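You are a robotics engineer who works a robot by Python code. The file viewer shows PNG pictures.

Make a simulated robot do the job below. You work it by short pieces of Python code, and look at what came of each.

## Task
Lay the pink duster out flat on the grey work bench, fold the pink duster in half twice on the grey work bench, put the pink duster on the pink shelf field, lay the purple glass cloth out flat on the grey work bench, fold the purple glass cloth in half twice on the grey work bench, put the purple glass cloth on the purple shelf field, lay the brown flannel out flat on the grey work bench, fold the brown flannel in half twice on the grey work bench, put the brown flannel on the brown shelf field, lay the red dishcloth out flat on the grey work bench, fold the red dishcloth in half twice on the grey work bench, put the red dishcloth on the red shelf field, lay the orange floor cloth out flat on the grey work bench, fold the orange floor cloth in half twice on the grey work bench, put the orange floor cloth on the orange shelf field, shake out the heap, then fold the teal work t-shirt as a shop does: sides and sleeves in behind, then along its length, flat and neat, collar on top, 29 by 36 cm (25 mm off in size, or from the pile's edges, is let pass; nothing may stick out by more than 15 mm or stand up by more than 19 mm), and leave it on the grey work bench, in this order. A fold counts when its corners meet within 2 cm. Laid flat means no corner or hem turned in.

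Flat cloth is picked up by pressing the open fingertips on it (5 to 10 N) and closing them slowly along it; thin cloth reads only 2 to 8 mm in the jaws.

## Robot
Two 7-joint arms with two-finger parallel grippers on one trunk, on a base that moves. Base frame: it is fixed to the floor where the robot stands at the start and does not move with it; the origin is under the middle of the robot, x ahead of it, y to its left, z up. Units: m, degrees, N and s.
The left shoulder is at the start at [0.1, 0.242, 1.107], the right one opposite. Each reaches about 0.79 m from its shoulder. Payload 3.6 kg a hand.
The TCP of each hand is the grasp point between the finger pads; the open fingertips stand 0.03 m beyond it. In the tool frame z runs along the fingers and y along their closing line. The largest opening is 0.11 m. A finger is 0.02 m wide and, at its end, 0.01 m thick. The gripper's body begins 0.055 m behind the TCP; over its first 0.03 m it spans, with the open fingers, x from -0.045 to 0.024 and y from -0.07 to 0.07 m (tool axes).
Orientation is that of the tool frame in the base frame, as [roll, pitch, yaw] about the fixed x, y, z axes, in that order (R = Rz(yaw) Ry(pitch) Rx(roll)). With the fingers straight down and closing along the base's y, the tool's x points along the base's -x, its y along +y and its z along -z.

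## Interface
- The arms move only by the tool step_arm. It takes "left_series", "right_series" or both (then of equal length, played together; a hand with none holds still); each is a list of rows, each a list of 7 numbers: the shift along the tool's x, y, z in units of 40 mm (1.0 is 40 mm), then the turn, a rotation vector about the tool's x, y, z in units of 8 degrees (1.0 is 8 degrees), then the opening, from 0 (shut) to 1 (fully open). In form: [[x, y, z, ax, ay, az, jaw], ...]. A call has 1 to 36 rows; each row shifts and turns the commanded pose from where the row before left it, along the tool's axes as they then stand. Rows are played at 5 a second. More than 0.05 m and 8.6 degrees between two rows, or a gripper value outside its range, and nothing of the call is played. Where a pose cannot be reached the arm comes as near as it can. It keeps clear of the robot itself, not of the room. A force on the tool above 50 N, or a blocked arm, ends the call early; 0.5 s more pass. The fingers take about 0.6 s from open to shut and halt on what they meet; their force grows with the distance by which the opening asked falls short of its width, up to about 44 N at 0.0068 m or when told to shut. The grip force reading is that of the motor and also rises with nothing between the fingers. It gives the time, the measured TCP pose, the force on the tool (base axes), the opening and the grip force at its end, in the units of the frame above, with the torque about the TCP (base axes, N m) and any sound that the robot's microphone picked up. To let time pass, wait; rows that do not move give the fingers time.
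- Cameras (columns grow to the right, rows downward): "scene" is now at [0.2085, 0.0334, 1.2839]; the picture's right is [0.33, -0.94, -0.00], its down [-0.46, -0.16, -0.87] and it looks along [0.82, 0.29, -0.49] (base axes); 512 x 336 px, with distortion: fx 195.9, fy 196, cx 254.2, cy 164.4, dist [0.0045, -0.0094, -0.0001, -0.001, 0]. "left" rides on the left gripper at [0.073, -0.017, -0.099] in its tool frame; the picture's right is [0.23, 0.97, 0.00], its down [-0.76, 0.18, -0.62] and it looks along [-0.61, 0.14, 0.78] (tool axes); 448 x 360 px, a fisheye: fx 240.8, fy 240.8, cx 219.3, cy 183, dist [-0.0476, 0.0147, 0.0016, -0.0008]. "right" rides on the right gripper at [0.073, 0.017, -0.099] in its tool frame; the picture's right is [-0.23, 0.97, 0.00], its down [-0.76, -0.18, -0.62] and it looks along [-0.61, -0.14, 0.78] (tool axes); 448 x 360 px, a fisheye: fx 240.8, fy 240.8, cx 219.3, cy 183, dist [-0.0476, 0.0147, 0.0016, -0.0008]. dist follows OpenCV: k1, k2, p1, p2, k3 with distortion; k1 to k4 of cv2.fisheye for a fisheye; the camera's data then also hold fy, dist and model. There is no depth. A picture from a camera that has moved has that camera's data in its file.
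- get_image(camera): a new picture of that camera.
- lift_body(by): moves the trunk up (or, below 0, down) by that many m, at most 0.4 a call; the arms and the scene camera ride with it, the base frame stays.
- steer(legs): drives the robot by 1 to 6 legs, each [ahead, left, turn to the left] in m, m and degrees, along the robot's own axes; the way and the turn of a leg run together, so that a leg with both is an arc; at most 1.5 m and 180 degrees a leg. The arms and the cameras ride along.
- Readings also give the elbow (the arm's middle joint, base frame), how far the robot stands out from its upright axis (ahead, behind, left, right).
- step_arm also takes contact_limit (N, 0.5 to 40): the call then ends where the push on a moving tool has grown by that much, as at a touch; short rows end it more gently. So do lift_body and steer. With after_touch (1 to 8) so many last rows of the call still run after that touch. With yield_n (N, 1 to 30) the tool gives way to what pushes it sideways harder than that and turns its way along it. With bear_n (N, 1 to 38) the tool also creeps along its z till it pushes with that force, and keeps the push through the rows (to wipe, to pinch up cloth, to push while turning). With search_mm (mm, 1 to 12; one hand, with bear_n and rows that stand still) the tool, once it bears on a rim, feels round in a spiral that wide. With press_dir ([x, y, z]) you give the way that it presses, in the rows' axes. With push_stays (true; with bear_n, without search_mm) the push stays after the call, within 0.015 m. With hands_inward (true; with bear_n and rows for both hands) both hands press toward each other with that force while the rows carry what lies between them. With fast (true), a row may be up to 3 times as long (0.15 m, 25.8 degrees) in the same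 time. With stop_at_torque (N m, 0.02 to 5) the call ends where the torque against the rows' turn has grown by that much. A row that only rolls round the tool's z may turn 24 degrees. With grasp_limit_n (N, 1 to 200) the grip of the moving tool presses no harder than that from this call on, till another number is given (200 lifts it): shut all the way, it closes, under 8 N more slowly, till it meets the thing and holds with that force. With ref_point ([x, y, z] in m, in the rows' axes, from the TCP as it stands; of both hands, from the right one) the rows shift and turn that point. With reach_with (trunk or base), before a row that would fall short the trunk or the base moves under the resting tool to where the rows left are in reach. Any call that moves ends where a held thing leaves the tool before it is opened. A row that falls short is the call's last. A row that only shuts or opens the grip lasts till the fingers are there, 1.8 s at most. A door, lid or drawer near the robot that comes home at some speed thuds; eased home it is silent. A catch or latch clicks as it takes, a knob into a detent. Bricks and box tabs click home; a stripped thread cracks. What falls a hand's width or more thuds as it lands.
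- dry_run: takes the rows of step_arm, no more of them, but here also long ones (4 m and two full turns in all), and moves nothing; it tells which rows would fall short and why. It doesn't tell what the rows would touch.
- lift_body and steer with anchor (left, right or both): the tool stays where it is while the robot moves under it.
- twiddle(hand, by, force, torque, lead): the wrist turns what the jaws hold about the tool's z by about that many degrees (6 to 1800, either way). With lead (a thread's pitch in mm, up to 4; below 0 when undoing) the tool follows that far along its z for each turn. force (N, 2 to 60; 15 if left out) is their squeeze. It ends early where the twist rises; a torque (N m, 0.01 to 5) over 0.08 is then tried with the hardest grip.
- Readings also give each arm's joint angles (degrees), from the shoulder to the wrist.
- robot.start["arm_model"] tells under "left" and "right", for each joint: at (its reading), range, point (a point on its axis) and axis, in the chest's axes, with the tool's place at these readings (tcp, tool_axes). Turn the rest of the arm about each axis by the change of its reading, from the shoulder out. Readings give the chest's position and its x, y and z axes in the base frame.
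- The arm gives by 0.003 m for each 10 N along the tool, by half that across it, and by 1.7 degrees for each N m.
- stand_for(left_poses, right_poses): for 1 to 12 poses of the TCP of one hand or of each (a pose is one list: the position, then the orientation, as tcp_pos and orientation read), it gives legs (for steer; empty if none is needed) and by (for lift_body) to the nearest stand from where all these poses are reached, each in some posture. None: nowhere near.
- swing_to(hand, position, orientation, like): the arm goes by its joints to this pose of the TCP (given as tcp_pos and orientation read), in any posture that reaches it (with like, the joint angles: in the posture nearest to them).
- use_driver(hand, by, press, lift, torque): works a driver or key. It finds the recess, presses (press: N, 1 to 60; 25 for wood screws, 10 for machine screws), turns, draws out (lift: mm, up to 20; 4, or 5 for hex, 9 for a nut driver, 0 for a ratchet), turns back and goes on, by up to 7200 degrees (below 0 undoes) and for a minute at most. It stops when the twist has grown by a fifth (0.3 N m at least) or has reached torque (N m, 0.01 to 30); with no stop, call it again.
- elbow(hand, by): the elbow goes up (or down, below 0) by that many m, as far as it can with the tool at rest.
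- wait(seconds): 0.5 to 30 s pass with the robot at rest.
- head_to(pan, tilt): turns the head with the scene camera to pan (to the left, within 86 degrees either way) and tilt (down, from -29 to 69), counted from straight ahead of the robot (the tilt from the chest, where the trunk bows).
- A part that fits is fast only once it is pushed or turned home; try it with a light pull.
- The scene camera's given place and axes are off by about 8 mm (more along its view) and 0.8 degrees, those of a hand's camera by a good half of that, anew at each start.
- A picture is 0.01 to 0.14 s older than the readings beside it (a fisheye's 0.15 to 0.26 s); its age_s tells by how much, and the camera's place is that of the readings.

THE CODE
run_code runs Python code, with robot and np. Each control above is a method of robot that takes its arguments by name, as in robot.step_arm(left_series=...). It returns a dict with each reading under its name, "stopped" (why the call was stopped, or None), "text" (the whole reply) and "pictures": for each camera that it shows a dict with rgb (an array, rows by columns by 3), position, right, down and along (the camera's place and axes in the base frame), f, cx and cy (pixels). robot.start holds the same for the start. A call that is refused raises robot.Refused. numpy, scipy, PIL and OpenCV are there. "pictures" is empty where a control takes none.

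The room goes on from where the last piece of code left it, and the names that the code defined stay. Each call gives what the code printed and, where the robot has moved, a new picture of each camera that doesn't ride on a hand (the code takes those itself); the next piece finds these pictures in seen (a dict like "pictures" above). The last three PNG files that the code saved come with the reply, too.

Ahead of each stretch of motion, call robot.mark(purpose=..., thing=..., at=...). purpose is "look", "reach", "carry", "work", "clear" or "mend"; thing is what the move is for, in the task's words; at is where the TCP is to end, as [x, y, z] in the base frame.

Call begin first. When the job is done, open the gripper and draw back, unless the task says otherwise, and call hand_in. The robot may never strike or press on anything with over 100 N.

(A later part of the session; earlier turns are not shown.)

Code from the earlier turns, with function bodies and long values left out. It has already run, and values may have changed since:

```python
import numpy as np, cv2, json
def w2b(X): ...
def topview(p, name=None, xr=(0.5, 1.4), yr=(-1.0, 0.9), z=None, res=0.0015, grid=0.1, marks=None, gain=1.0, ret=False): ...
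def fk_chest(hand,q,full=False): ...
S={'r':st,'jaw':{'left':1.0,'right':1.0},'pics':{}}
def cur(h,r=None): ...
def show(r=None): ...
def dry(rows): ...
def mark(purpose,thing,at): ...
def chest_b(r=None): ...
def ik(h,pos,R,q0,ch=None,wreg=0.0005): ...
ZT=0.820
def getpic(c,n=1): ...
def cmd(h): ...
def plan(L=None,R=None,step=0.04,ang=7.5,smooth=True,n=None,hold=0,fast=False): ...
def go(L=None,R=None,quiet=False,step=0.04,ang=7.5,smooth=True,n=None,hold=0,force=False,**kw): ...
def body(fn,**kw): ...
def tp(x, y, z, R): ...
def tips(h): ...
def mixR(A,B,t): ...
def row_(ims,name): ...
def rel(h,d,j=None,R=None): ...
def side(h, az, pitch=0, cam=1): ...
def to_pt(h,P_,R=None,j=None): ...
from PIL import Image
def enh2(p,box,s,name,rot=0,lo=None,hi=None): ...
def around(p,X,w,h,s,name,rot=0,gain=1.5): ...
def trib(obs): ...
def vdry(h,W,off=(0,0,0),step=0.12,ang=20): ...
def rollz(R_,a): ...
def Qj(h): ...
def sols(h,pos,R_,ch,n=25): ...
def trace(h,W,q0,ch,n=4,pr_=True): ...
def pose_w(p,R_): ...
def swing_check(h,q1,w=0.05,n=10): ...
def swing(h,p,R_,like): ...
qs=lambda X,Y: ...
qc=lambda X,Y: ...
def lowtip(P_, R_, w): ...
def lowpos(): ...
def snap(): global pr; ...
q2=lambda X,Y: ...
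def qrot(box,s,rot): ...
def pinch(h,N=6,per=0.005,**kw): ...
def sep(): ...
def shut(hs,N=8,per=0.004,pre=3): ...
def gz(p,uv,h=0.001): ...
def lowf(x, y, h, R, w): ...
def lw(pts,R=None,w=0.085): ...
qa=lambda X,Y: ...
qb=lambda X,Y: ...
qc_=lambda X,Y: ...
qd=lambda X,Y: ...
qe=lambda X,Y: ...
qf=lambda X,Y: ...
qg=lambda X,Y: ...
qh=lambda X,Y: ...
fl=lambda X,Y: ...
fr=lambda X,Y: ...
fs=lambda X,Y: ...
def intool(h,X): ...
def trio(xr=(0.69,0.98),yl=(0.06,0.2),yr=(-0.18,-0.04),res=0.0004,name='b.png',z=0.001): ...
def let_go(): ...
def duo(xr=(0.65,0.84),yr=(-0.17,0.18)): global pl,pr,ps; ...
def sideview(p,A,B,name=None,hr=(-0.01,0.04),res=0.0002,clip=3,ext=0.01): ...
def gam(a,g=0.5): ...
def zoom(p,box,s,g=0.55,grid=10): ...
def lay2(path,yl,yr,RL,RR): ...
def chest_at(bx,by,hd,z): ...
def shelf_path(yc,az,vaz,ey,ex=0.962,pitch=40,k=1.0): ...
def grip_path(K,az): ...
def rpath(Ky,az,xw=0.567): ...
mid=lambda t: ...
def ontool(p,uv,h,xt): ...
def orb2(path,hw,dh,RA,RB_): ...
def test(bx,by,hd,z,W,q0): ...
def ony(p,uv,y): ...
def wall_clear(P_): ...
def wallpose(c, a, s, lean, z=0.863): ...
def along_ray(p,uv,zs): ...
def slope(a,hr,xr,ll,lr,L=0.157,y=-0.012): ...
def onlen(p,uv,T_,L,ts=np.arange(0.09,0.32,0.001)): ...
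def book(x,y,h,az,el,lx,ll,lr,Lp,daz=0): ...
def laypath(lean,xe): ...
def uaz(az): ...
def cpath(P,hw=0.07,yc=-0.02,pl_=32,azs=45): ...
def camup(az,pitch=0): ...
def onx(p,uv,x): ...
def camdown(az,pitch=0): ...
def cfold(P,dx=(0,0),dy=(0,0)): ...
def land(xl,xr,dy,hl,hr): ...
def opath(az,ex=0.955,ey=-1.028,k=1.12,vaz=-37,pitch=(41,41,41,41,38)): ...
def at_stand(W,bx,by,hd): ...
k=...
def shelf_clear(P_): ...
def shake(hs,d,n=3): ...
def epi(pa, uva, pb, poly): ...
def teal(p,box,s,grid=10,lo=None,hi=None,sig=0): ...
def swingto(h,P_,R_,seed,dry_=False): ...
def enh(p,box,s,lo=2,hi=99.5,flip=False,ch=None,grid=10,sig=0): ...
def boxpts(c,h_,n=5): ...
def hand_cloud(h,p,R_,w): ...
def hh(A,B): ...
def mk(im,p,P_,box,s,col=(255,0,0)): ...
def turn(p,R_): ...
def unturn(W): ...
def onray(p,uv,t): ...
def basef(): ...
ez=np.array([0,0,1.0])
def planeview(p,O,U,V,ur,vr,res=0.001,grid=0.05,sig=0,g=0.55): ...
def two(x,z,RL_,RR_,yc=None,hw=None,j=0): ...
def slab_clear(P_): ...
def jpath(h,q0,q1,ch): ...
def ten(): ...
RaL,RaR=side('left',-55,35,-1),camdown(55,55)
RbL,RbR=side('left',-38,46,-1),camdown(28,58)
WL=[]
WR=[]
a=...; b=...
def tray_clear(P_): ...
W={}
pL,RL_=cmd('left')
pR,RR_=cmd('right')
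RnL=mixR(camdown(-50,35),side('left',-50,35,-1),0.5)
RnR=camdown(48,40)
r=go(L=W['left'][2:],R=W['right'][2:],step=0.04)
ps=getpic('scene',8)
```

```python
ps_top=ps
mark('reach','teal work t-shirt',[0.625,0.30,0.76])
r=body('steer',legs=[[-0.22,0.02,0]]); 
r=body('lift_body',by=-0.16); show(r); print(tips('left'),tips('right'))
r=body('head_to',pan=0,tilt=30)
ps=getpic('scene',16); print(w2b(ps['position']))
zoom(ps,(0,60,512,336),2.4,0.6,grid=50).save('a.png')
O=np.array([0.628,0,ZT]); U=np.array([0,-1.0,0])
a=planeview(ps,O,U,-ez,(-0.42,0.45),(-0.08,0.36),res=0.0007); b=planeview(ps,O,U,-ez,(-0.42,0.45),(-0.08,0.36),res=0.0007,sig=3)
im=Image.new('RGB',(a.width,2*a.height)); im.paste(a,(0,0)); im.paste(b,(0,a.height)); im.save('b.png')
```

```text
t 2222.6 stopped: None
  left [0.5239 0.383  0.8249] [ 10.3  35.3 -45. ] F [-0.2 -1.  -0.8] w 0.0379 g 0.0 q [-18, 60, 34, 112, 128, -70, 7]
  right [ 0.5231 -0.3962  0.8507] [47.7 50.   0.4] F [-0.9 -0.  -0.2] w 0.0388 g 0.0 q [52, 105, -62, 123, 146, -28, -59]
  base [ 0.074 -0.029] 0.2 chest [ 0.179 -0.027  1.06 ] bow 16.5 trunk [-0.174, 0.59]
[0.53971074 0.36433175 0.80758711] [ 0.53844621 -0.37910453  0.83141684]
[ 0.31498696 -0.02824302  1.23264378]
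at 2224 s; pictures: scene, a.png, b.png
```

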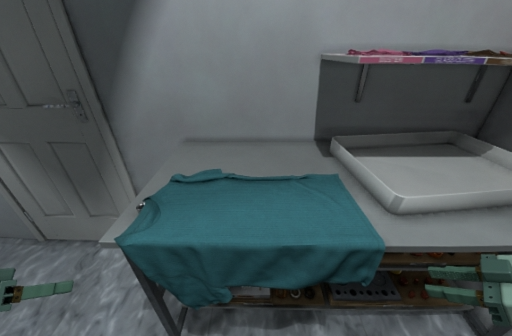

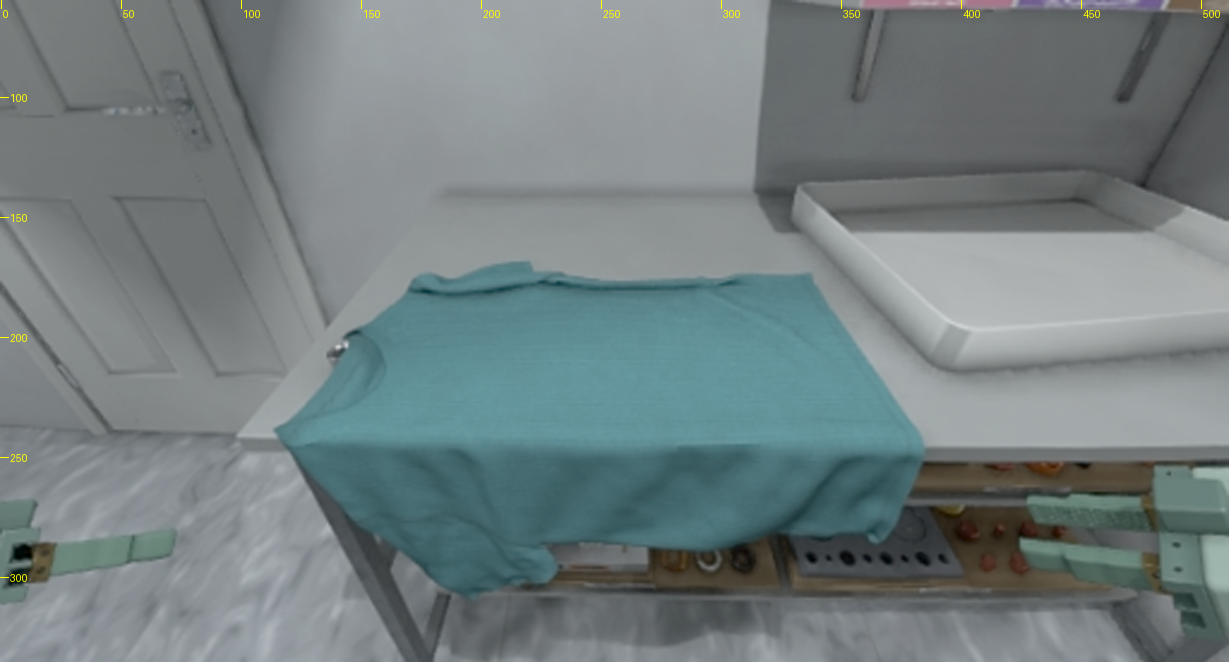

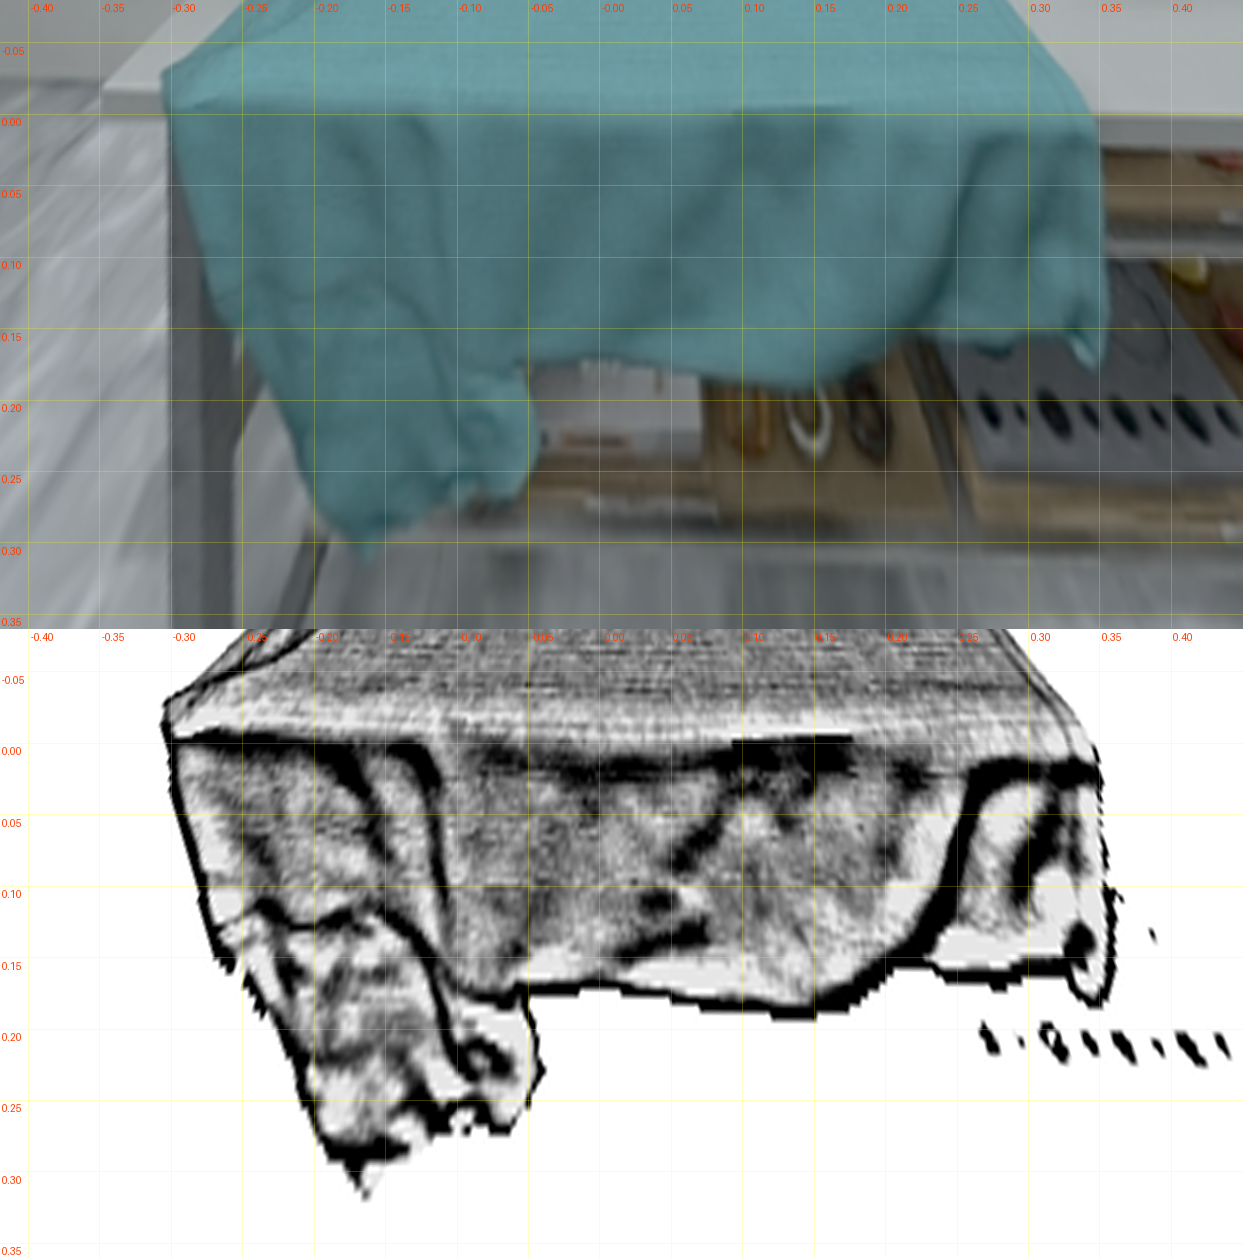

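```python
EL_=np.array([0.630,0.287,0.741]); ER_=np.array([0.622,-0.352,0.734])
RgL=camdown(-55,0); RgR=camdown(62,0)
WL=[(tp(0.555,0.355,0.755,RgL),RgL,0.38),(tp(*(EL_-0.04*RgL[:,2]),RgL),RgL,0.38)]
WR=[(tp(0.555,-0.40,0.75,mixR(cur('right')[1],RgR,0.8)),mixR(cur('right')[1],RgR,0.8),0.42),(tp(*(ER_-0.04*RgR[:,2]),RgR),RgR,0.42)]
trace('left',[cur('left')]+WL,S['r']['left_joint angles'],chest_b()); trace('right',[cur('right')]+WR,S['r']['right_joint angles'],chest_b())
for h,W in(('left',WL),('right',WR)): print(h,[slab_clear(hand_cloud(h,p,R_,j*0.11)) for p,R_,j in W])
print(dry(plan(WL,WR)))
```

```text
[-17  60  33 111 128 -70   7] e 0.000 elbow [0.14 0.49 0.92]
   [  7  32  26  80 153 -99 -63] e 0.000 elbow [0.18 0.39 0.8 ]
   [ 17  28  20  76 145 -95 -65] e 0.000 elbow [0.23 0.37 0.78]
   [ 52 105 -62 123 146 -29 -59] e 0.000 elbow [ 0.18 -0.58  1.11]
   [ 136  109 -145  109  162  -47  -85] e 0.082 elbow [ 0.14 -0.57  0.99]
   [ 135   98 -145  106  162  -43  -81] e 0.134 elbow [ 0.19 -0.58  1.02]
left [(0.0652, 0.0815), (0.0491, 0.0226)]
right [(0.0626, 0.6889), (0.0431, 0.6717)]
right hand would fall short: row 5, 6, 7, 8, 9, 10, 11 (row 5: joint 3, 5 at its end (1 is at the shoulder); short by 0.007 m and 2.0 degrees; another posture of the arm reaches the last pose; with reach_with the robot looks for a place from which the rows are in reach)
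at 2224 s; pictures: scene
```

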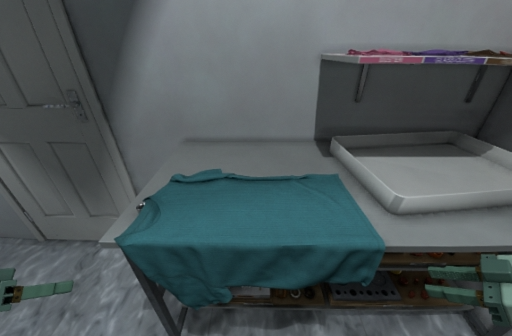

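```python
ch=chest_b(); q0=np.array(S['r']['right_joint angles'])
for seed in([15,40,0,90,140,-85,-65],[30,60,-25,95,150,-70,-65]):
    q1,e=ik('right',WR[0][0],WR[0][1],seed); print(q1.round(),e,jpath('right',q0,q1,ch))
    c,Rc=ch
    print([slab_clear(hand_cloud('right',Rc@(k:=fk_chest('right',q0*(1-t)+q1*t))[0]+c,Rc@k[1],0.04))[0] for t in np.linspace(0,1,6)])
Rm=camdown(48,30)
for P_ in((0.57,-0.40,0.78),(0.56,-0.42,0.76)):
    trace('right',[cur('right'),(tp(*P_,Rm),Rm),WR[1]],q0,ch); print(dry(plan(None,[(tp(*P_,Rm),Rm,0.42),WR[1]]))[:200])
```

```text
[  3.  45.  15.  83. 156. -88. -69.] 1.7162902921451744e-05 (0.085, 0.0)
[0.072, 0.0414, 0.0196, 0.0074, 0.0123, 0.0627]
[  1.  50.   9.  83. 162. -82. -76.] 9.081513378725298e-06 (0.075, 0.0)
[0.072, 0.0426, 0.0227, 0.0103, 0.0174, 0.0626]
   [ 52 105 -62 123 146 -29 -59] e 0.000 elbow [ 0.18 -0.58  1.11]
   [ 129   97 -141  108  162  -34  -83] e 0.000 elbow [ 0.19 -0.58  1.03]
   [ 135   98 -145  106  162  -43  -81] e 0.134 elbow [ 0.19 -0.58  1.02]
right hand would fall short: row 3, 4, 5, 6, 7, 8 (row 3: joint 5 at its end (1 is at the shoulder); short by 0.019 m and 5.0 degrees; another posture of the arm reaches the last pose; with reach_with
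   [ 52 105 -62 123 146 -29 -59] e 0.000 elbow [ 0.18 -0.58  1.11]
   [ 131   99 -145  105  162  -36  -85] e 0.006 elbow [ 0.18 -0.58  1.02]
   [ 135   97 -145  106  162  -44  -81] e 0.134 elbow [ 0.19 -0.58  1.02]
right hand would fall short: row 3, 4, 5, 6, 7, 8 (row 3: joint 3, 5 at its end (1 is at the shoulder); short by 0.005 m and 1.0 degrees; another posture of the arm reaches the last pose; with reach_w
at 2224 s; pictures: scene
```

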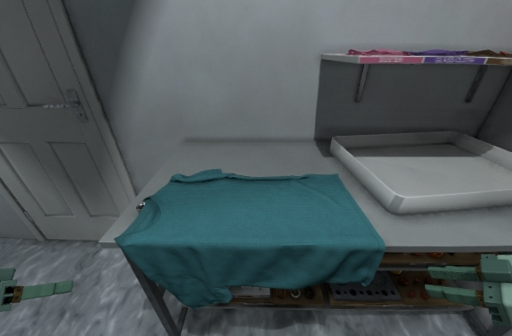

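```python
for P_,pit in(((0.58,-0.34,0.87),45),((0.58,-0.32,0.87),35),((0.585,-0.37,0.87),42),((0.56,-0.30,0.86),30)):
    Rm=camdown(48,pit)
    print(P_,pit); trace('right',[cur('right'),(tp(*P_,Rm),Rm)]+WR,q0,ch); print(dry(plan(None,[(tp(*P_,Rm),Rm,0.42)]+WR))[:120])
```

```text
(0.58, -0.34, 0.87) 45
   [ 52 105 -62 123 146 -29 -59] e 0.000 elbow [ 0.18 -0.58  1.11]
   [ 39  95 -31 124 119 -44 -15] e 0.000 elbow [ 0.22 -0.58  1.07]
   [ 136  109 -145  109  162  -47  -85] e 0.082 elbow [ 0.14 -0.57  0.99]
   [ 135   98 -145  106  162  -43  -81] e 0.134 elbow [ 0.19 -0.58  1.02]
right hand would fall short: row 6, 7, 8, 9, 10 (row 6: joint 3, 5 at its end (1 is at the shoulder); short by 0.027 m a
(0.58, -0.32, 0.87) 35
   [ 52 105 -62 123 146 -29 -59] e 0.000 elbow [ 0.18 -0.58  1.11]
   [ 44  96 -43 126 125 -27 -32] e 0.000 elbow [ 0.21 -0.58  1.08]
   [ 136  109 -145  109  162  -47  -85] e 0.082 elbow [ 0.14 -0.57  0.99]
   [ 135   98 -145  106  162  -43  -81] e 0.134 elbow [ 0.19 -0.58  1.02]
right hand would fall short: row 6, 7, 8, 9, 10, 11 (row 6: joint 3, 5 at its end (1 is at the shoulder); short by 0.016
(0.585, -0.37, 0.87) 42
   [ 52 105 -62 123 146 -29 -59] e 0.000 elbow [ 0.18 -0.58  1.11]
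   [ 45  98 -41 118 132 -41 -32] e 0.000 elbow [ 0.21 -0.58  1.08]
   [ 136  109 -145  109  162  -47  -85] e 0.082 elbow [ 0.14 -0.57  0.99]
   [ 135   98 -145  106  162  -43  -81] e 0.134 elbow [ 0.19 -0.58  1.02]
right hand would fall short: row 5, 6, 7, 8, 9 (row 5: joint 3, 5 at its end (1 is at the shoulder); short by 0.018 m an
(0.56, -0.3, 0.86) 30
   [ 52 105 -62 123 146 -29 -59] e 0.000 elbow [ 0.18 -0.58  1.11]
   [ 46  98 -53 131 131 -14 -48] e 0.000 elbow [ 0.2  -0.58  1.08]
   [ 136  109 -145  109  162  -47  -85] e 0.082 elbow [ 0.14 -0.57  0.99]
   [ 135   98 -145  106  162  -43  -81] e 0.134 elbow [ 0.19 -0.58  1.02]
right hand would fall short: row 6, 7, 8, 9, 10, 11 (row 6: joint 3, 5 at its end (1 is at the shoulder); short by 0.022
at 2224 s; pictures: scene
```

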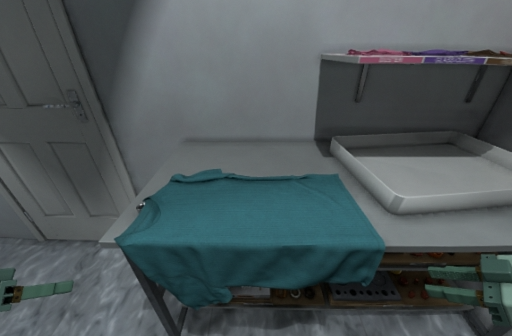

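```python
def elbow_sim(h,q,dz,ch):
    c,Rc=ch; q=np.array(q,float); p0,R0_=fk_chest(h,q)[:2]; ez_=lambda q:(Rc@fk_chest(h,q,True)[2][3]+c)[2]; z0=ez_(q)
    for it in range(300):
        p,Rr,pts,axs=fk_chest(h,q,True); Jm=np.r_[np.cross(axs,p-pts).T,0.2*axs.T]
        n=np.linalg.svd(Jm)[2][-1]
        if (ez_(q+n)-ez_(q))*dz<0: n=-n
        q=q+1.5*n; q,_=ik(h,Rc@p0+c,Rc@R0_,q,ch)
        if abs(ez_(q)-z0)>abs(dz): break
    return q.round(),round(ez_(q)-z0,3)
print(elbow_sim('right',q0,-0.15,ch)); print(elbow_sim('right',[39,95,-31,124,119,-44,-15],-0.13,ch))
```

```text
(array([ 155.,  114., -142.,  123.,  119.,  -63.,  -23.]), np.float64(-0.151))
(array([ 158.,   94., -145.,  124.,  116.,  -54.,   -9.]), np.float64(-0.042))
at 2224 s; pictures: none, as the robot has not moved
```

```python
Rs_=camdown(60,5); Ps_=tp(0.485,-0.385,0.745,Rs_)
q1,e=ik('right',Ps_,Rs_,[5,45,10,90,150,-85,-65]); print(q1.round(),e,jpath('right',q0,q1,ch))
print([slab_clear(hand_cloud('right',Rc@(k:=fk_chest('right',q0*(1-t)+q1*t))[0]+c,Rc@k[1],0.04))[0] for t in np.linspace(0,1,8)])
mark('reach','teal work t-shirt',WR[1][0])
r=swingto('right',Ps_,Rs_,q1); show(r)
print(dry(plan(WL,WR[1:])))
```

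```text
[-12.  40.  23.  92. 160. -90. -73.] 2.017068234281732e-05 (0.097, 0.0)
[0.072, 0.0558, 0.0475, 0.0351, 0.0315, 0.0427, 0.0734, 0.1315]
swing right [-12.  40.  23.  92. 160. -90. -73.] 0.0
t 2226.6 stopped: None
  left [0.5253 0.3847 0.8243] [ 10.4  35.3 -45.1] F [ 0.4 -1.   0.1] w 0.0379 g 0.1 q [-18, 60, 34, 112, 128, -69, 7]
  right [ 0.4688 -0.411   0.7474] [59.5 85.   0.4] F [ 0.4 -0.2  0.1] w 0.0388 g 0.1 q [-12, 39, 24, 92, 159, -91, -72]
  base [ 0.074 -0.029] 0.2 chest [ 0.179 -0.027  1.06 ] bow 16.5 trunk [-0.174, 0.59]
every row is in reach
at 2227 s; pictures: scene
```

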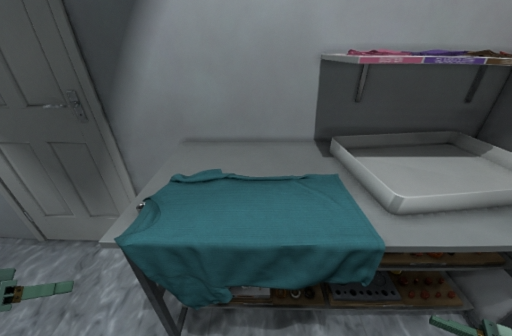

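```python
pl_a=getpic('left',6); pr_a=getpic('right',6)
r=go(L=WL,R=[(tp(0.56,-0.40,0.738,RgR),RgR,0.42),WR[1]],step=0.03,hold=1)
pr=getpic('right',12); ps=getpic('scene',8); pl=getpic('left',12)
bx=(130,20,330,240)
row_([zoom(pr,bx,4,0.5,grid=20),enh(pr,bx,4,sig=3,lo=4,hi=96,grid=20)],'c.png')
bx=(130,20,400,240)
zoom(pl,bx,4,0.5,grid=20).save('b.png')
```

```text
t 2230.0 stopped: None
  left [0.5887 0.3433 0.7418] [-110.4   89.9   55.4] F [-0.8  0.6  0.7] w 0.041 g 0.1 q [17, 28, 20, 76, 145, -95, -64]
  right [ 0.5898 -0.4139  0.734 ] [35.2 89.8 26.8] F [ 0.1 -0.2 -0.4] w 0.0468 g 0.0 q [23, 32, 17, 64, 152, -109, -63]
  base [ 0.074 -0.029] 0.2 chest [ 0.179 -0.027  1.061] bow 16.4 trunk [-0.174, 0.59]
at 2230 s; pictures: scene, c.png, b.png
```

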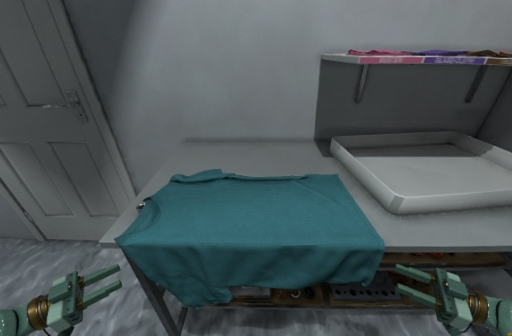

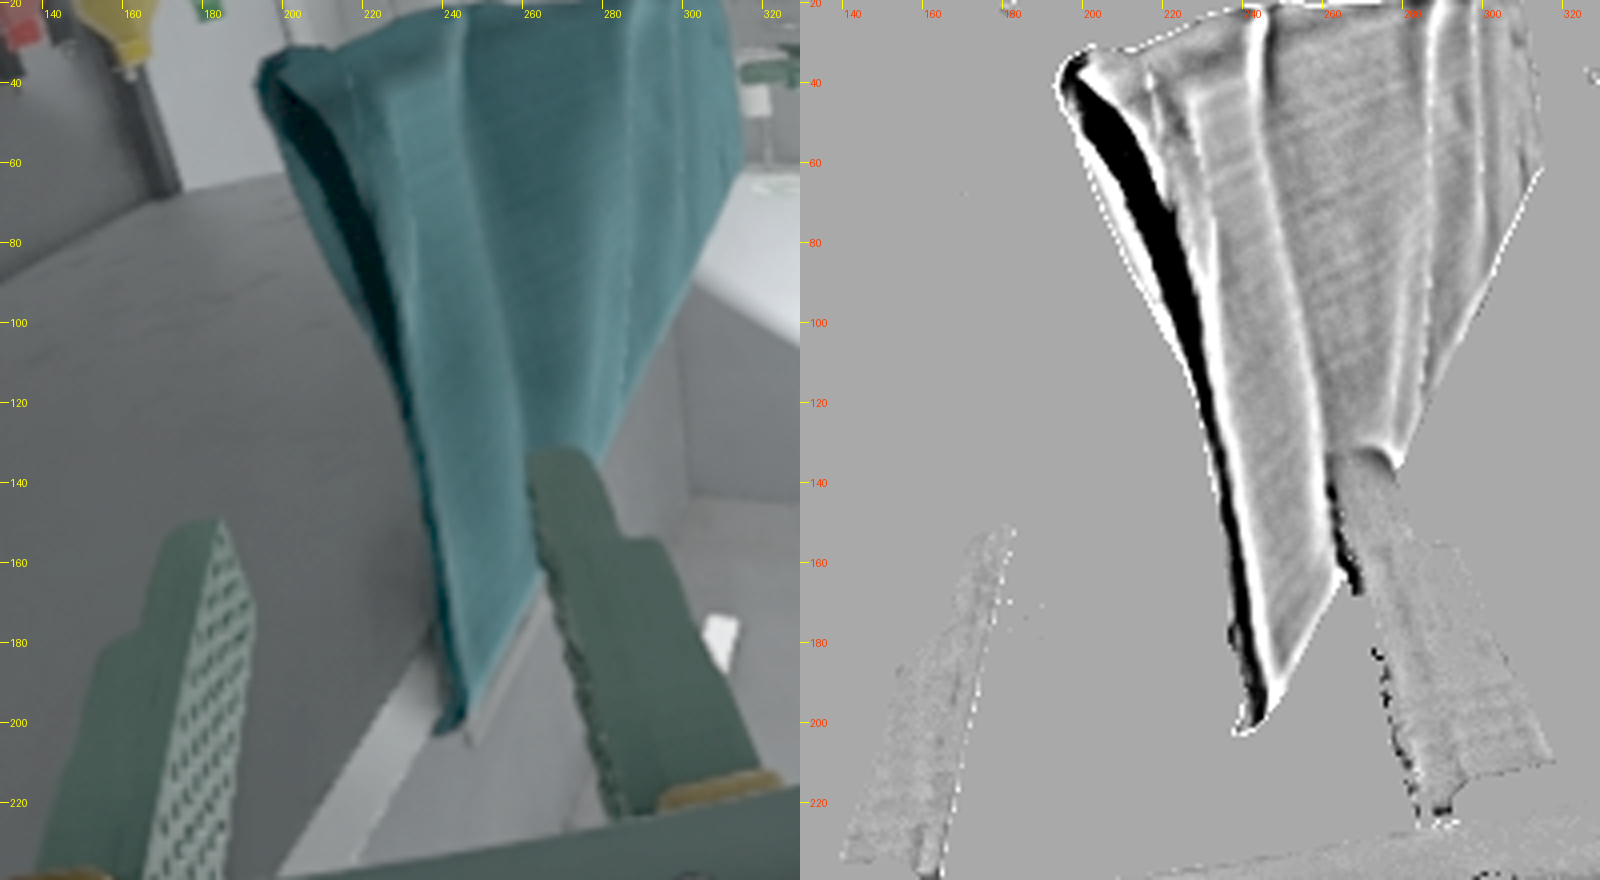

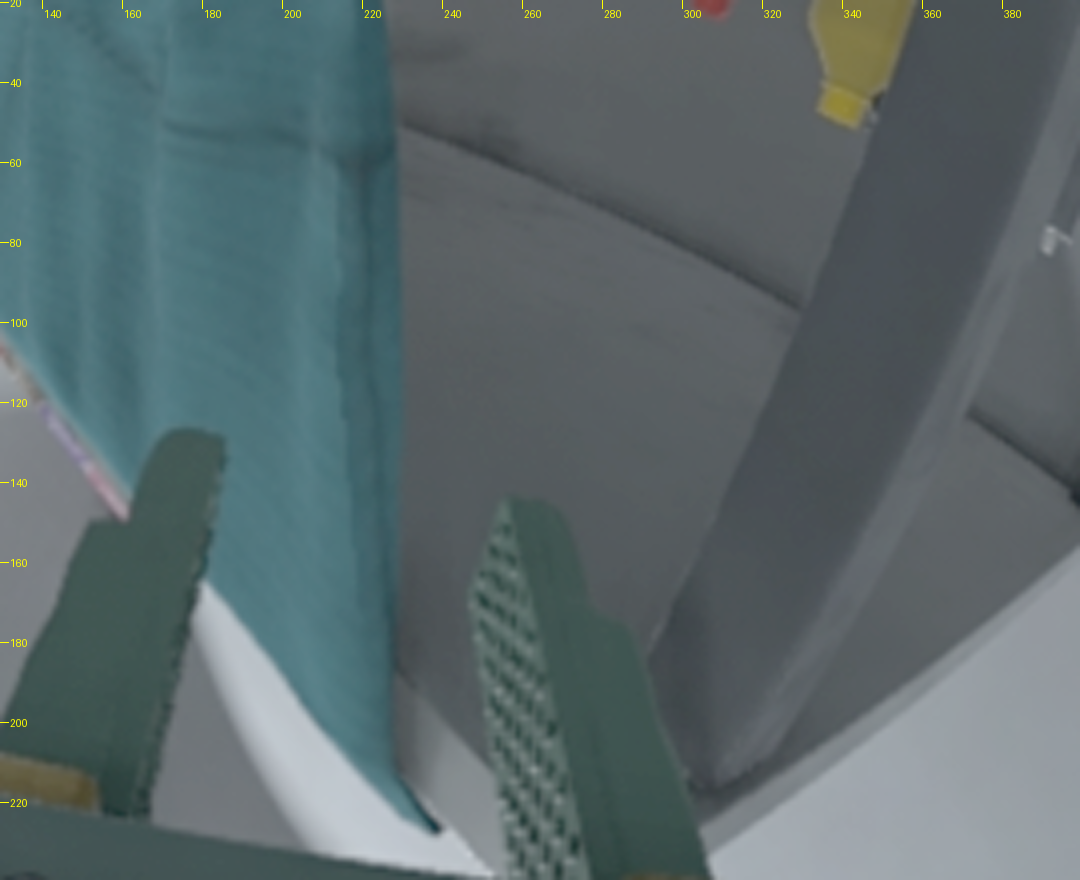

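```python
print('leg',gz(pl,[(307,216),(323,207)],-0.02).round(3),'slab corner',gz(pl,[(285,243),(400,155)],-0.02).round(3))
print('slab edge in L',gz(pl,[(229,187),(252,212)],-0.02).round(3),' in R',gz(pr,[(237,175),(200,237)],-0.02).round(3))
hem_s=[(384.5,246),(382,256),(378,267),(373,279),(369,285)]
for uv in((243,170),(238,145),(234,120),(229,95),(222,70),(200,40)):
    print('hem front',uv,epi(pr,uv,ps,hem_s))
for uv in((238,180),(236,150),(231,128),(222,105),(208,75)):
    print('hem back',uv,[onx(pr,uv,x).round(3).tolist() for x in(0.622,0.63,0.64)])
sh_s=[(116,240),(125,254),(135,269),(145,281),(155,291),(165,297)]
for uv in((223,180),(223,150),(223,120),(222,90),(220,60)):
    print('shoulder',uv,epi(pl,uv,ps,sh_s))
print(trib([(pl,(220,60)),(ps,(152,288))]))
zoom(ps,(100,225,200,320),8,0.55).save('a.png'); zoom(ps,(330,225,430,320),8,0.55).save('b.png')
```

```text
leg [[0.693 0.359 0.8  ]
 [0.722 0.359 0.8  ]] slab corner [[0.649 0.369 0.8  ]
 [1.167 0.358 0.8  ]]
slab edge in L [[0.646 0.3   0.8  ]
 [0.646 0.332 0.8  ]]  in R [[ 0.635 -0.327  0.8  ]
 [ 0.631 -0.407  0.8  ]]
hem front (243, 170) (0.1, array([ 0.618 , -0.3416,  0.7803]), array([380.6, 259.8]))
hem front (238, 145) (0.4, array([ 0.6166, -0.343 ,  0.7531]), array([378., 267.]))
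hem front (234, 120) (0.5, array([ 0.6154, -0.3432,  0.7306]), array([375.8, 272.4]))
hem front (229, 95) (0.4, array([ 0.6141, -0.3434,  0.7091]), array([373.5, 277.8]))
hem front (222, 70) (0.4, array([ 0.6148, -0.3435,  0.6892]), array([371.2, 281.7]))
hem front (200, 40) (0.1, array([ 0.622 , -0.3501,  0.6638]), array([369.6, 284.1]))
hem back (238, 180) [[0.622, -0.347, 0.788], [0.63, -0.335, 0.799], [0.64, -0.319, 0.813]]
hem back (236, 150) [[0.622, -0.339, 0.761], [0.63, -0.326, 0.77], [0.64, -0.31, 0.781]]
hem back (231, 128) [[0.622, -0.339, 0.74], [0.63, -0.326, 0.747], [0.64, -0.309, 0.756]]
hem back (222, 105) [[0.622, -0.344, 0.717], [0.63, -0.331, 0.722], [0.64, -0.315, 0.729]]
hem back (208, 75) [[0.622, -0.352, 0.69], [0.63, -0.34, 0.693], [0.64, -0.325, 0.696]]
shoulder (223, 180) (0.7, array([0.6314, 0.3036, 0.7845]), array([125.5, 254.8]))
shoulder (223, 150) (0.5, array([0.6287, 0.2978, 0.7601]), array([130. , 261.5]))
shoulder (223, 120) (0.8, array([0.6254, 0.2922, 0.7367]), array([134.5, 268.2]))
shoulder (222, 90) (0.6, array([0.6234, 0.2862, 0.7166]), array([138.5, 273.2]))
shoulder (220, 60) (0.0, array([0.6208, 0.2789, 0.6962]), array([143. , 278.6]))
(array([0.6161, 0.2622, 0.6875]), array([23.1,  6.5]))
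at 2230 s; pictures: a.png, b.png
```

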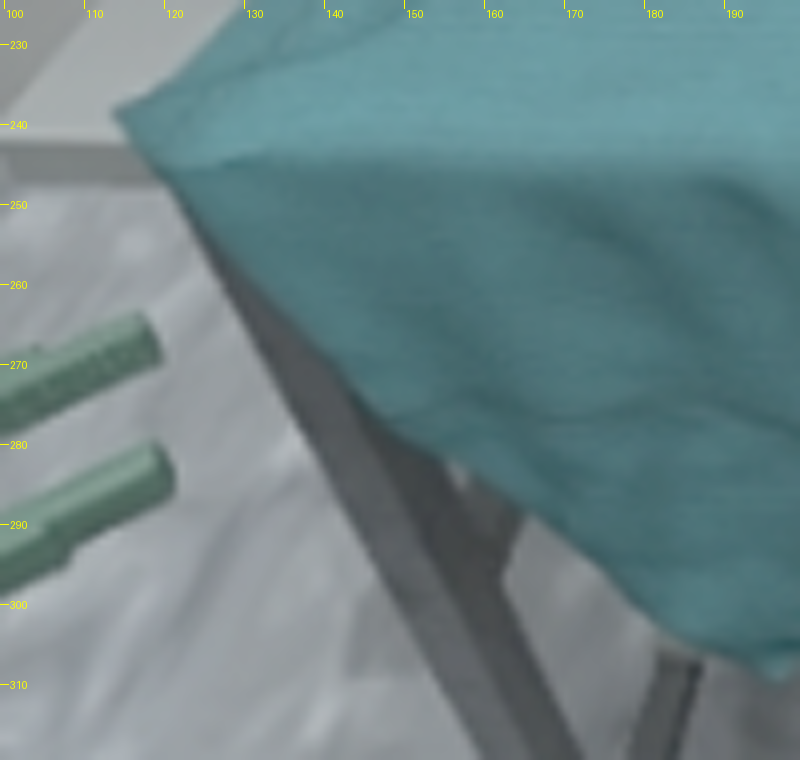

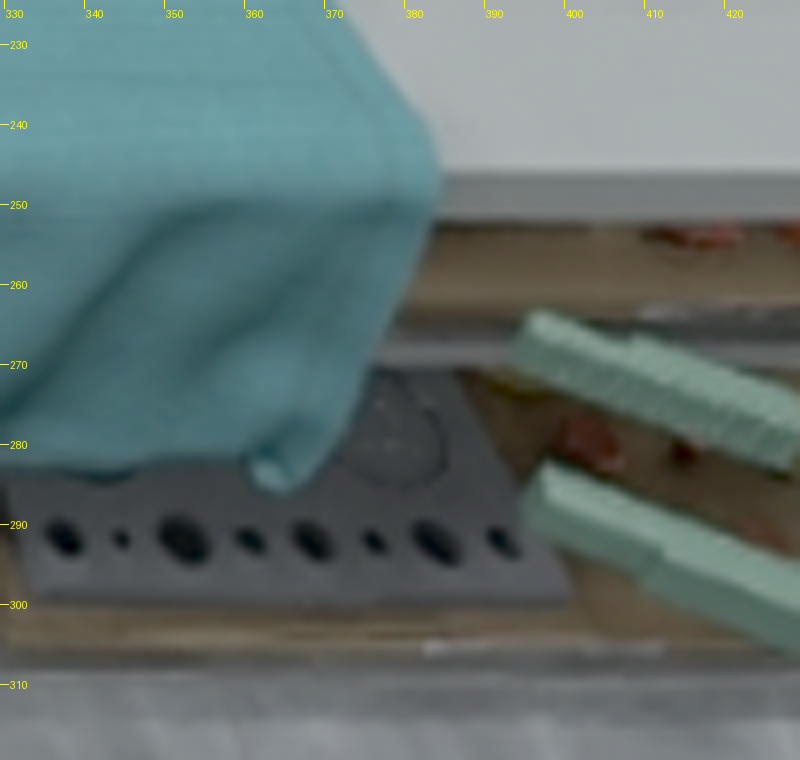

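```python
RgL=camdown(-63,0); RgR=camdown(70,0)
GL=np.array([0.627,0.293,0.743])+0.026*RgL[:,2]; GR=np.array([0.621,-0.343,0.739])+0.035*RgR[:,2]
WL=[to_pt('left',GL-0.04*RgL[:,2],RgL,0.34),to_pt('left',GL,RgL,0.34)]; WR=[to_pt('right',GR-0.045*RgR[:,2],RgR,0.38),to_pt('right',GR,RgR,0.38)]
for h,W in(('left',WL),('right',WR)): print(h,[slab_clear(hand_cloud(h,p,R_,j*0.11)) for p,R_,j in W])
mark('reach','teal work t-shirt',WL[-1][0])
r=go(L=WL,R=WR,step=0.018,hold=1)
pr=getpic('right',8); ps=getpic('scene',6); pl=getpic('left',8)
bx=(140,40,310,240)
row_([zoom(pl,bx,4,0.5,grid=20),zoom(pr,bx,4,0.5,grid=20)],'c.png')
row_([zoom(ps,(100,225,200,320),6,0.55),zoom(ps,(330,225,430,320),6,0.55)],'b.png')
```

```text
left [(0.0437, 0.0076), (0.0203, 0.0)]
right [(0.0286, 0.6403), (0.018, 0.5967)]
t 2231.4 stopped: None
  left [0.6254 0.2976 0.7438] [124.9  89.8 171.9] F [-1.1 -0.1  0.6] w 0.0376 g 0.2 q [27, 27, 12, 69, 145, -100, -63]
  right [ 0.6244 -0.3373  0.7404] [19.4 89.7 50.8] F [-0.   0.9  0. ] w 0.0416 g 0.0 q [30, 27, 9, 65, 148, -108, -61]
  base [ 0.074 -0.029] 0.2 chest [ 0.179 -0.027  1.061] bow 16.5 trunk [-0.174, 0.59]
at 2231 s; pictures: scene, c.png, b.png
```

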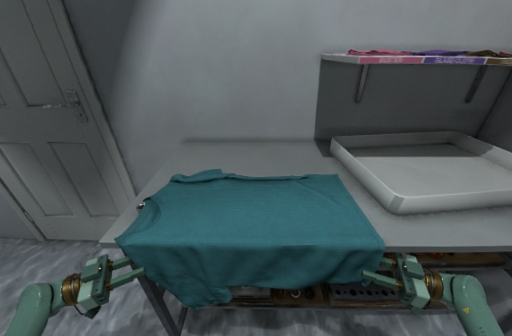

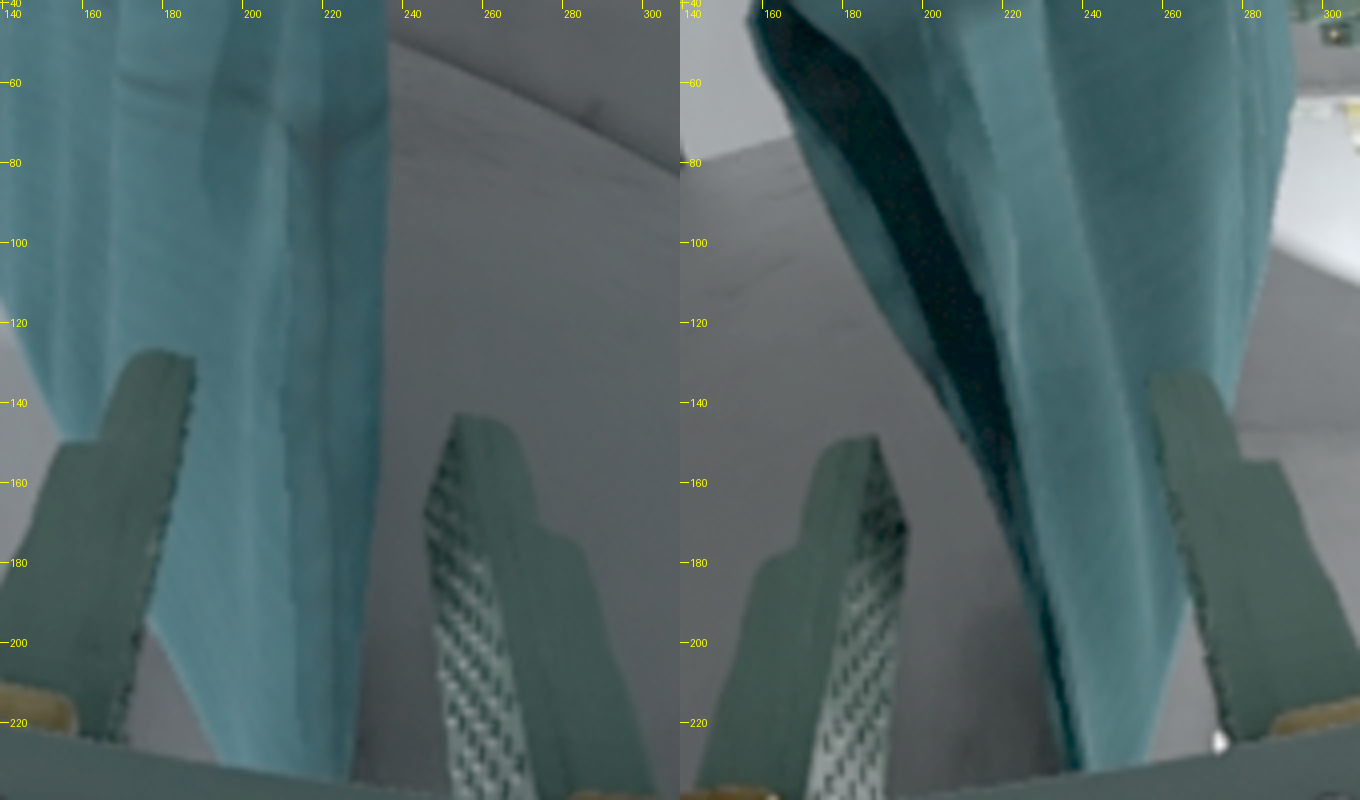

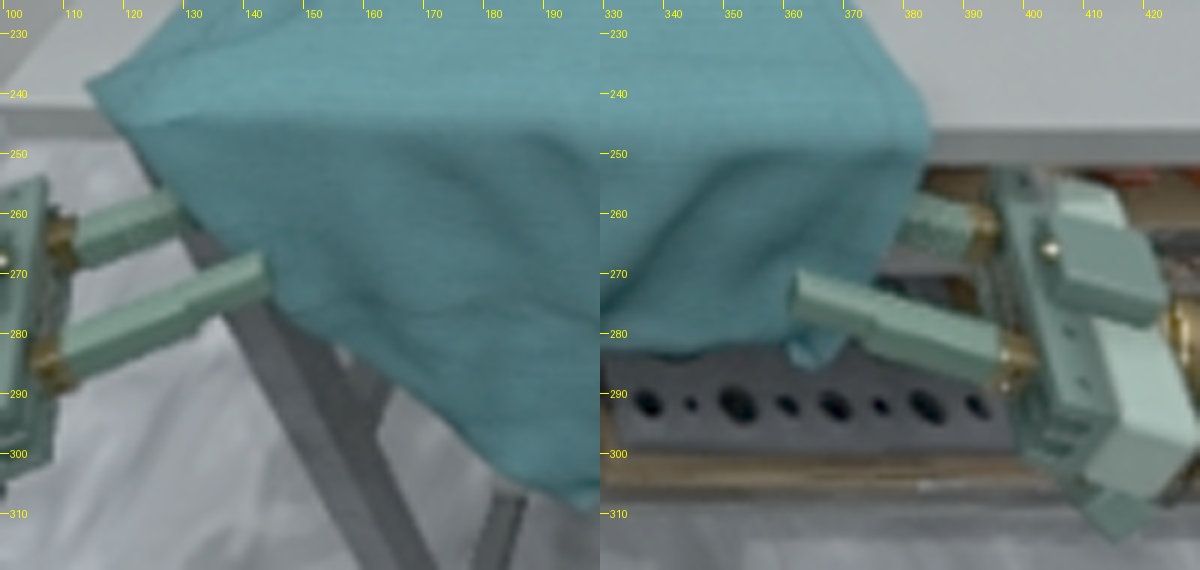

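```python
r=go(L=[rel('left',[0,0,0],j=0.0)],R=[rel('right',[0,0,0],j=0.0)],n=5,smooth=False,hold=3)
pr=getpic('right',6); pl=getpic('left',6); print(sep())
bx=(140,40,310,240)
row_([zoom(pl,bx,4,0.5,grid=20),zoom(pr,bx,4,0.5,grid=20)],'c.png')
YC=(tips('left')[1]+tips('right')[1])/2; HW=sep()/2; print(YC,HW)
ShL=side('left',-62,22,-1); ShR=side('right',62,22,1)
L0,R0_=cur('left')[1],cur('right')[1]
WL=[];WR=[]
for x,z,t in((0.585,0.765,0.15),(0.565,0.85,0.55),(0.62,0.96,0.9),(0.69,1.04,1)):
    a,b=two(x,z,mixR(L0,ShL,t),mixR(R0_,ShR,t),hw=HW+0.002*t); WL.append(a); WR.append(b)
for h,W in(('left',WL),('right',WR)):
    print(h,[slab_clear(hand_cloud(h,p,R_,0.003))[0] for p,R_,j in W]); trace(h,[cur(h)]+W,S['r'][h+'_joint angles'],chest_b())
print(dry(plan(WL,WR)))
```

```text
t 2234.4 stopped: None
  left [0.6246 0.2977 0.7434] [  40.5   89.8 -103.6] F [ 0.  -1.1 -0.6] w 0.0022 g 43.5 q [27, 27, 12, 69, 144, -99, -63]
  right [ 0.6235 -0.3393  0.74  ] [78.4 89.9 -8.4] F [-0.3 -0.2 -0.3] w 0.0027 g 44.3 q [30, 27, 9, 65, 148, -108, -61]
  base [ 0.074 -0.029] 0.2 chest [ 0.179 -0.027  1.061] bow 16.5 trunk [-0.174, 0.59]
0.5820632056526902
-0.020083991156994746 0.2910316028263451
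left [0.0384, 0.0618, 0.1124, 0.1857]
   [ 27  27  12  69 145 -99 -63] e 0.000 elbow [0.27 0.36 0.79]
   [ 12  30  15  89 143 -89 -48] e 0.000 elbow [0.2  0.38 0.79]
   [ -1  50  18 112 139 -66  -2] e 0.000 elbow [0.16 0.46 0.86]
   [ 30  77  -7 108 149 -59  39] e 0.000 elbow [0.24 0.52 0.99]
   [ 73  63 -29  89 144 -82  69] e 0.000 elbow [0.34 0.49 0.99]
right [0.031, 0.0597, 0.1117, 0.1859]
   [  30   27    9   64  148 -108  -61] e 0.000 elbow [ 0.29 -0.41  0.79]
   [ 15  30  13  86 147 -96 -45] e 0.000 elbow [ 0.22 -0.43  0.79]
   [  1  47  17 112 140 -70  -1] e 0.000 elbow [ 0.17 -0.5   0.85]
   [ 27  75  -4 110 146 -59  42] e 0.000 elbow [ 0.24 -0.57  0.98]
   [ 71  63 -28  92 142 -79  70] e 0.000 elbow [ 0.34 -0.54  0.99]
every row is in reach
at 2235 s; pictures: scene, c.png
```

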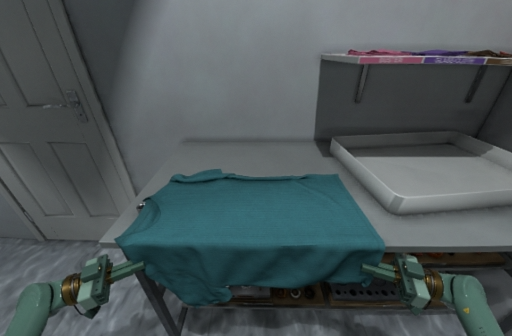

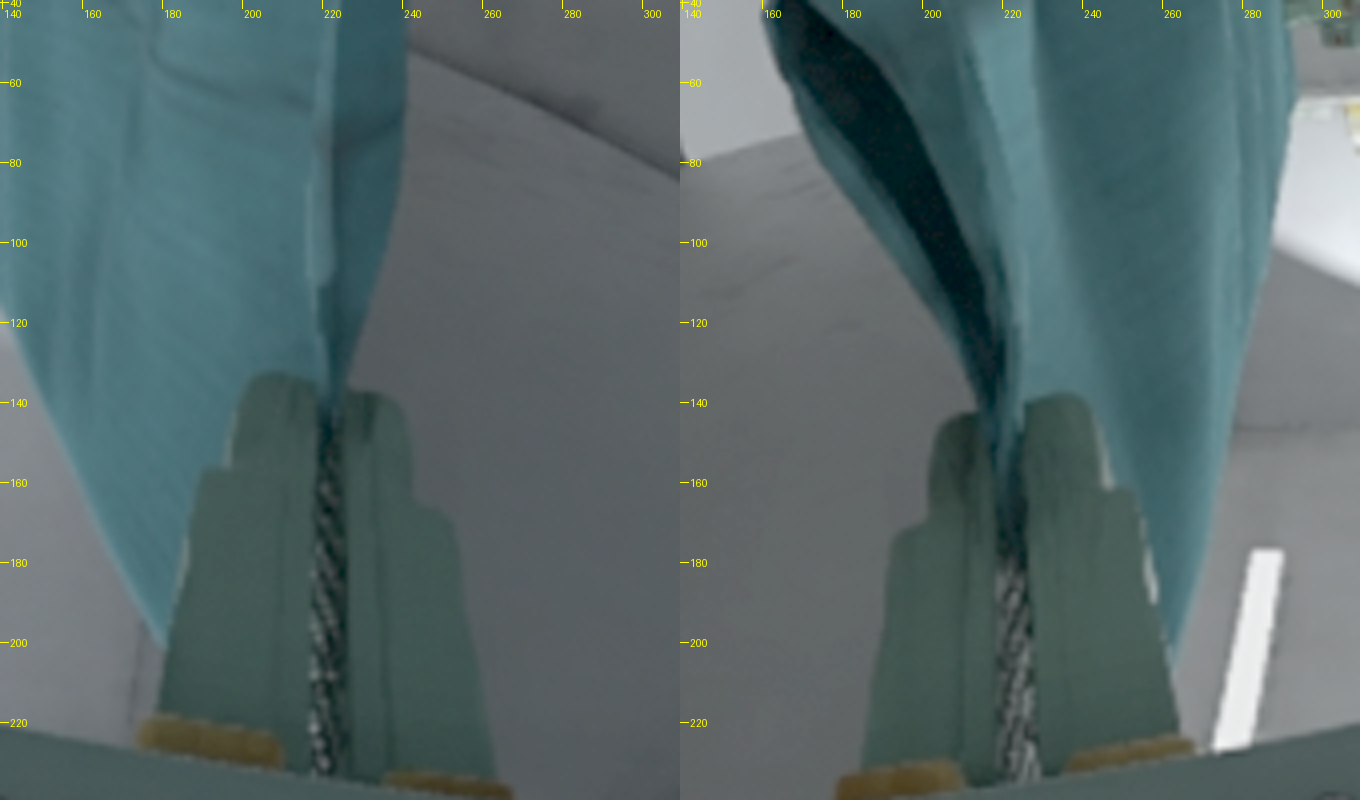

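```python
mark('work','teal work t-shirt',[0.68,0.29,1.38])
r=go(L=WL,R=WR,step=0.03,hold=1); print(sep())
r=body('lift_body',by=0.34); show(r); print(tips('left'),tips('right'),sep())
ps=getpic('scene',10); TL,TR=tips('left'),tips('right'); U=(TR-TL)/sep()
row_([planeview(ps,TL,U,-ez,(-0.12,0.70),(-0.06,0.62)),planeview(ps,TL,U,-ez,(-0.12,0.70),(-0.06,0.62),sig=3)],'a.png')
```

```text
t 2238.3 stopped: None
  left [0.6787 0.2951 1.0504] [ 27.8   0.1 -67.9] F [-0.8 -1.1 -2. ] w 0.0024 g 44.1 q [72, 62, -28, 89, 143, -83, 70]
  right [ 0.6761 -0.3351  1.0509] [-27.8   0.4  68.2] F [0.5 0.1 0. ] w 0.0027 g 43.8 q [72, 62, -28, 92, 142, -80, 71]
  base [ 0.074 -0.029] 0.2 chest [ 0.18  -0.027  1.06 ] bow 16.5 trunk [-0.174, 0.59]
0.5810414323526814
t 2243.2 stopped: None
  left [0.6763 0.2957 1.3905] [ 28.    0.1 -68. ] F [-0.2 -1.3 -1.1] w 0.0024 g 43.8 q [72, 45, -32, 61, 138, -94, 64]
  right [ 0.6762 -0.3363  1.389 ] [-27.8   0.4  68.1] F [-0.3  0.8 -1. ] w 0.0027 g 44.5 q [71, 45, -34, 64, 138, -91, 65]
  base [ 0.074 -0.029] 0.2 chest [ 0.086 -0.028  1.398] bow 1.4 trunk [-0.514, 0.25]
[0.68938496 0.27112826 1.37926182] [ 0.68920507 -0.31174499  1.37781064] 0.582875084913842
at 2244 s; pictures: scene, a.png
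```

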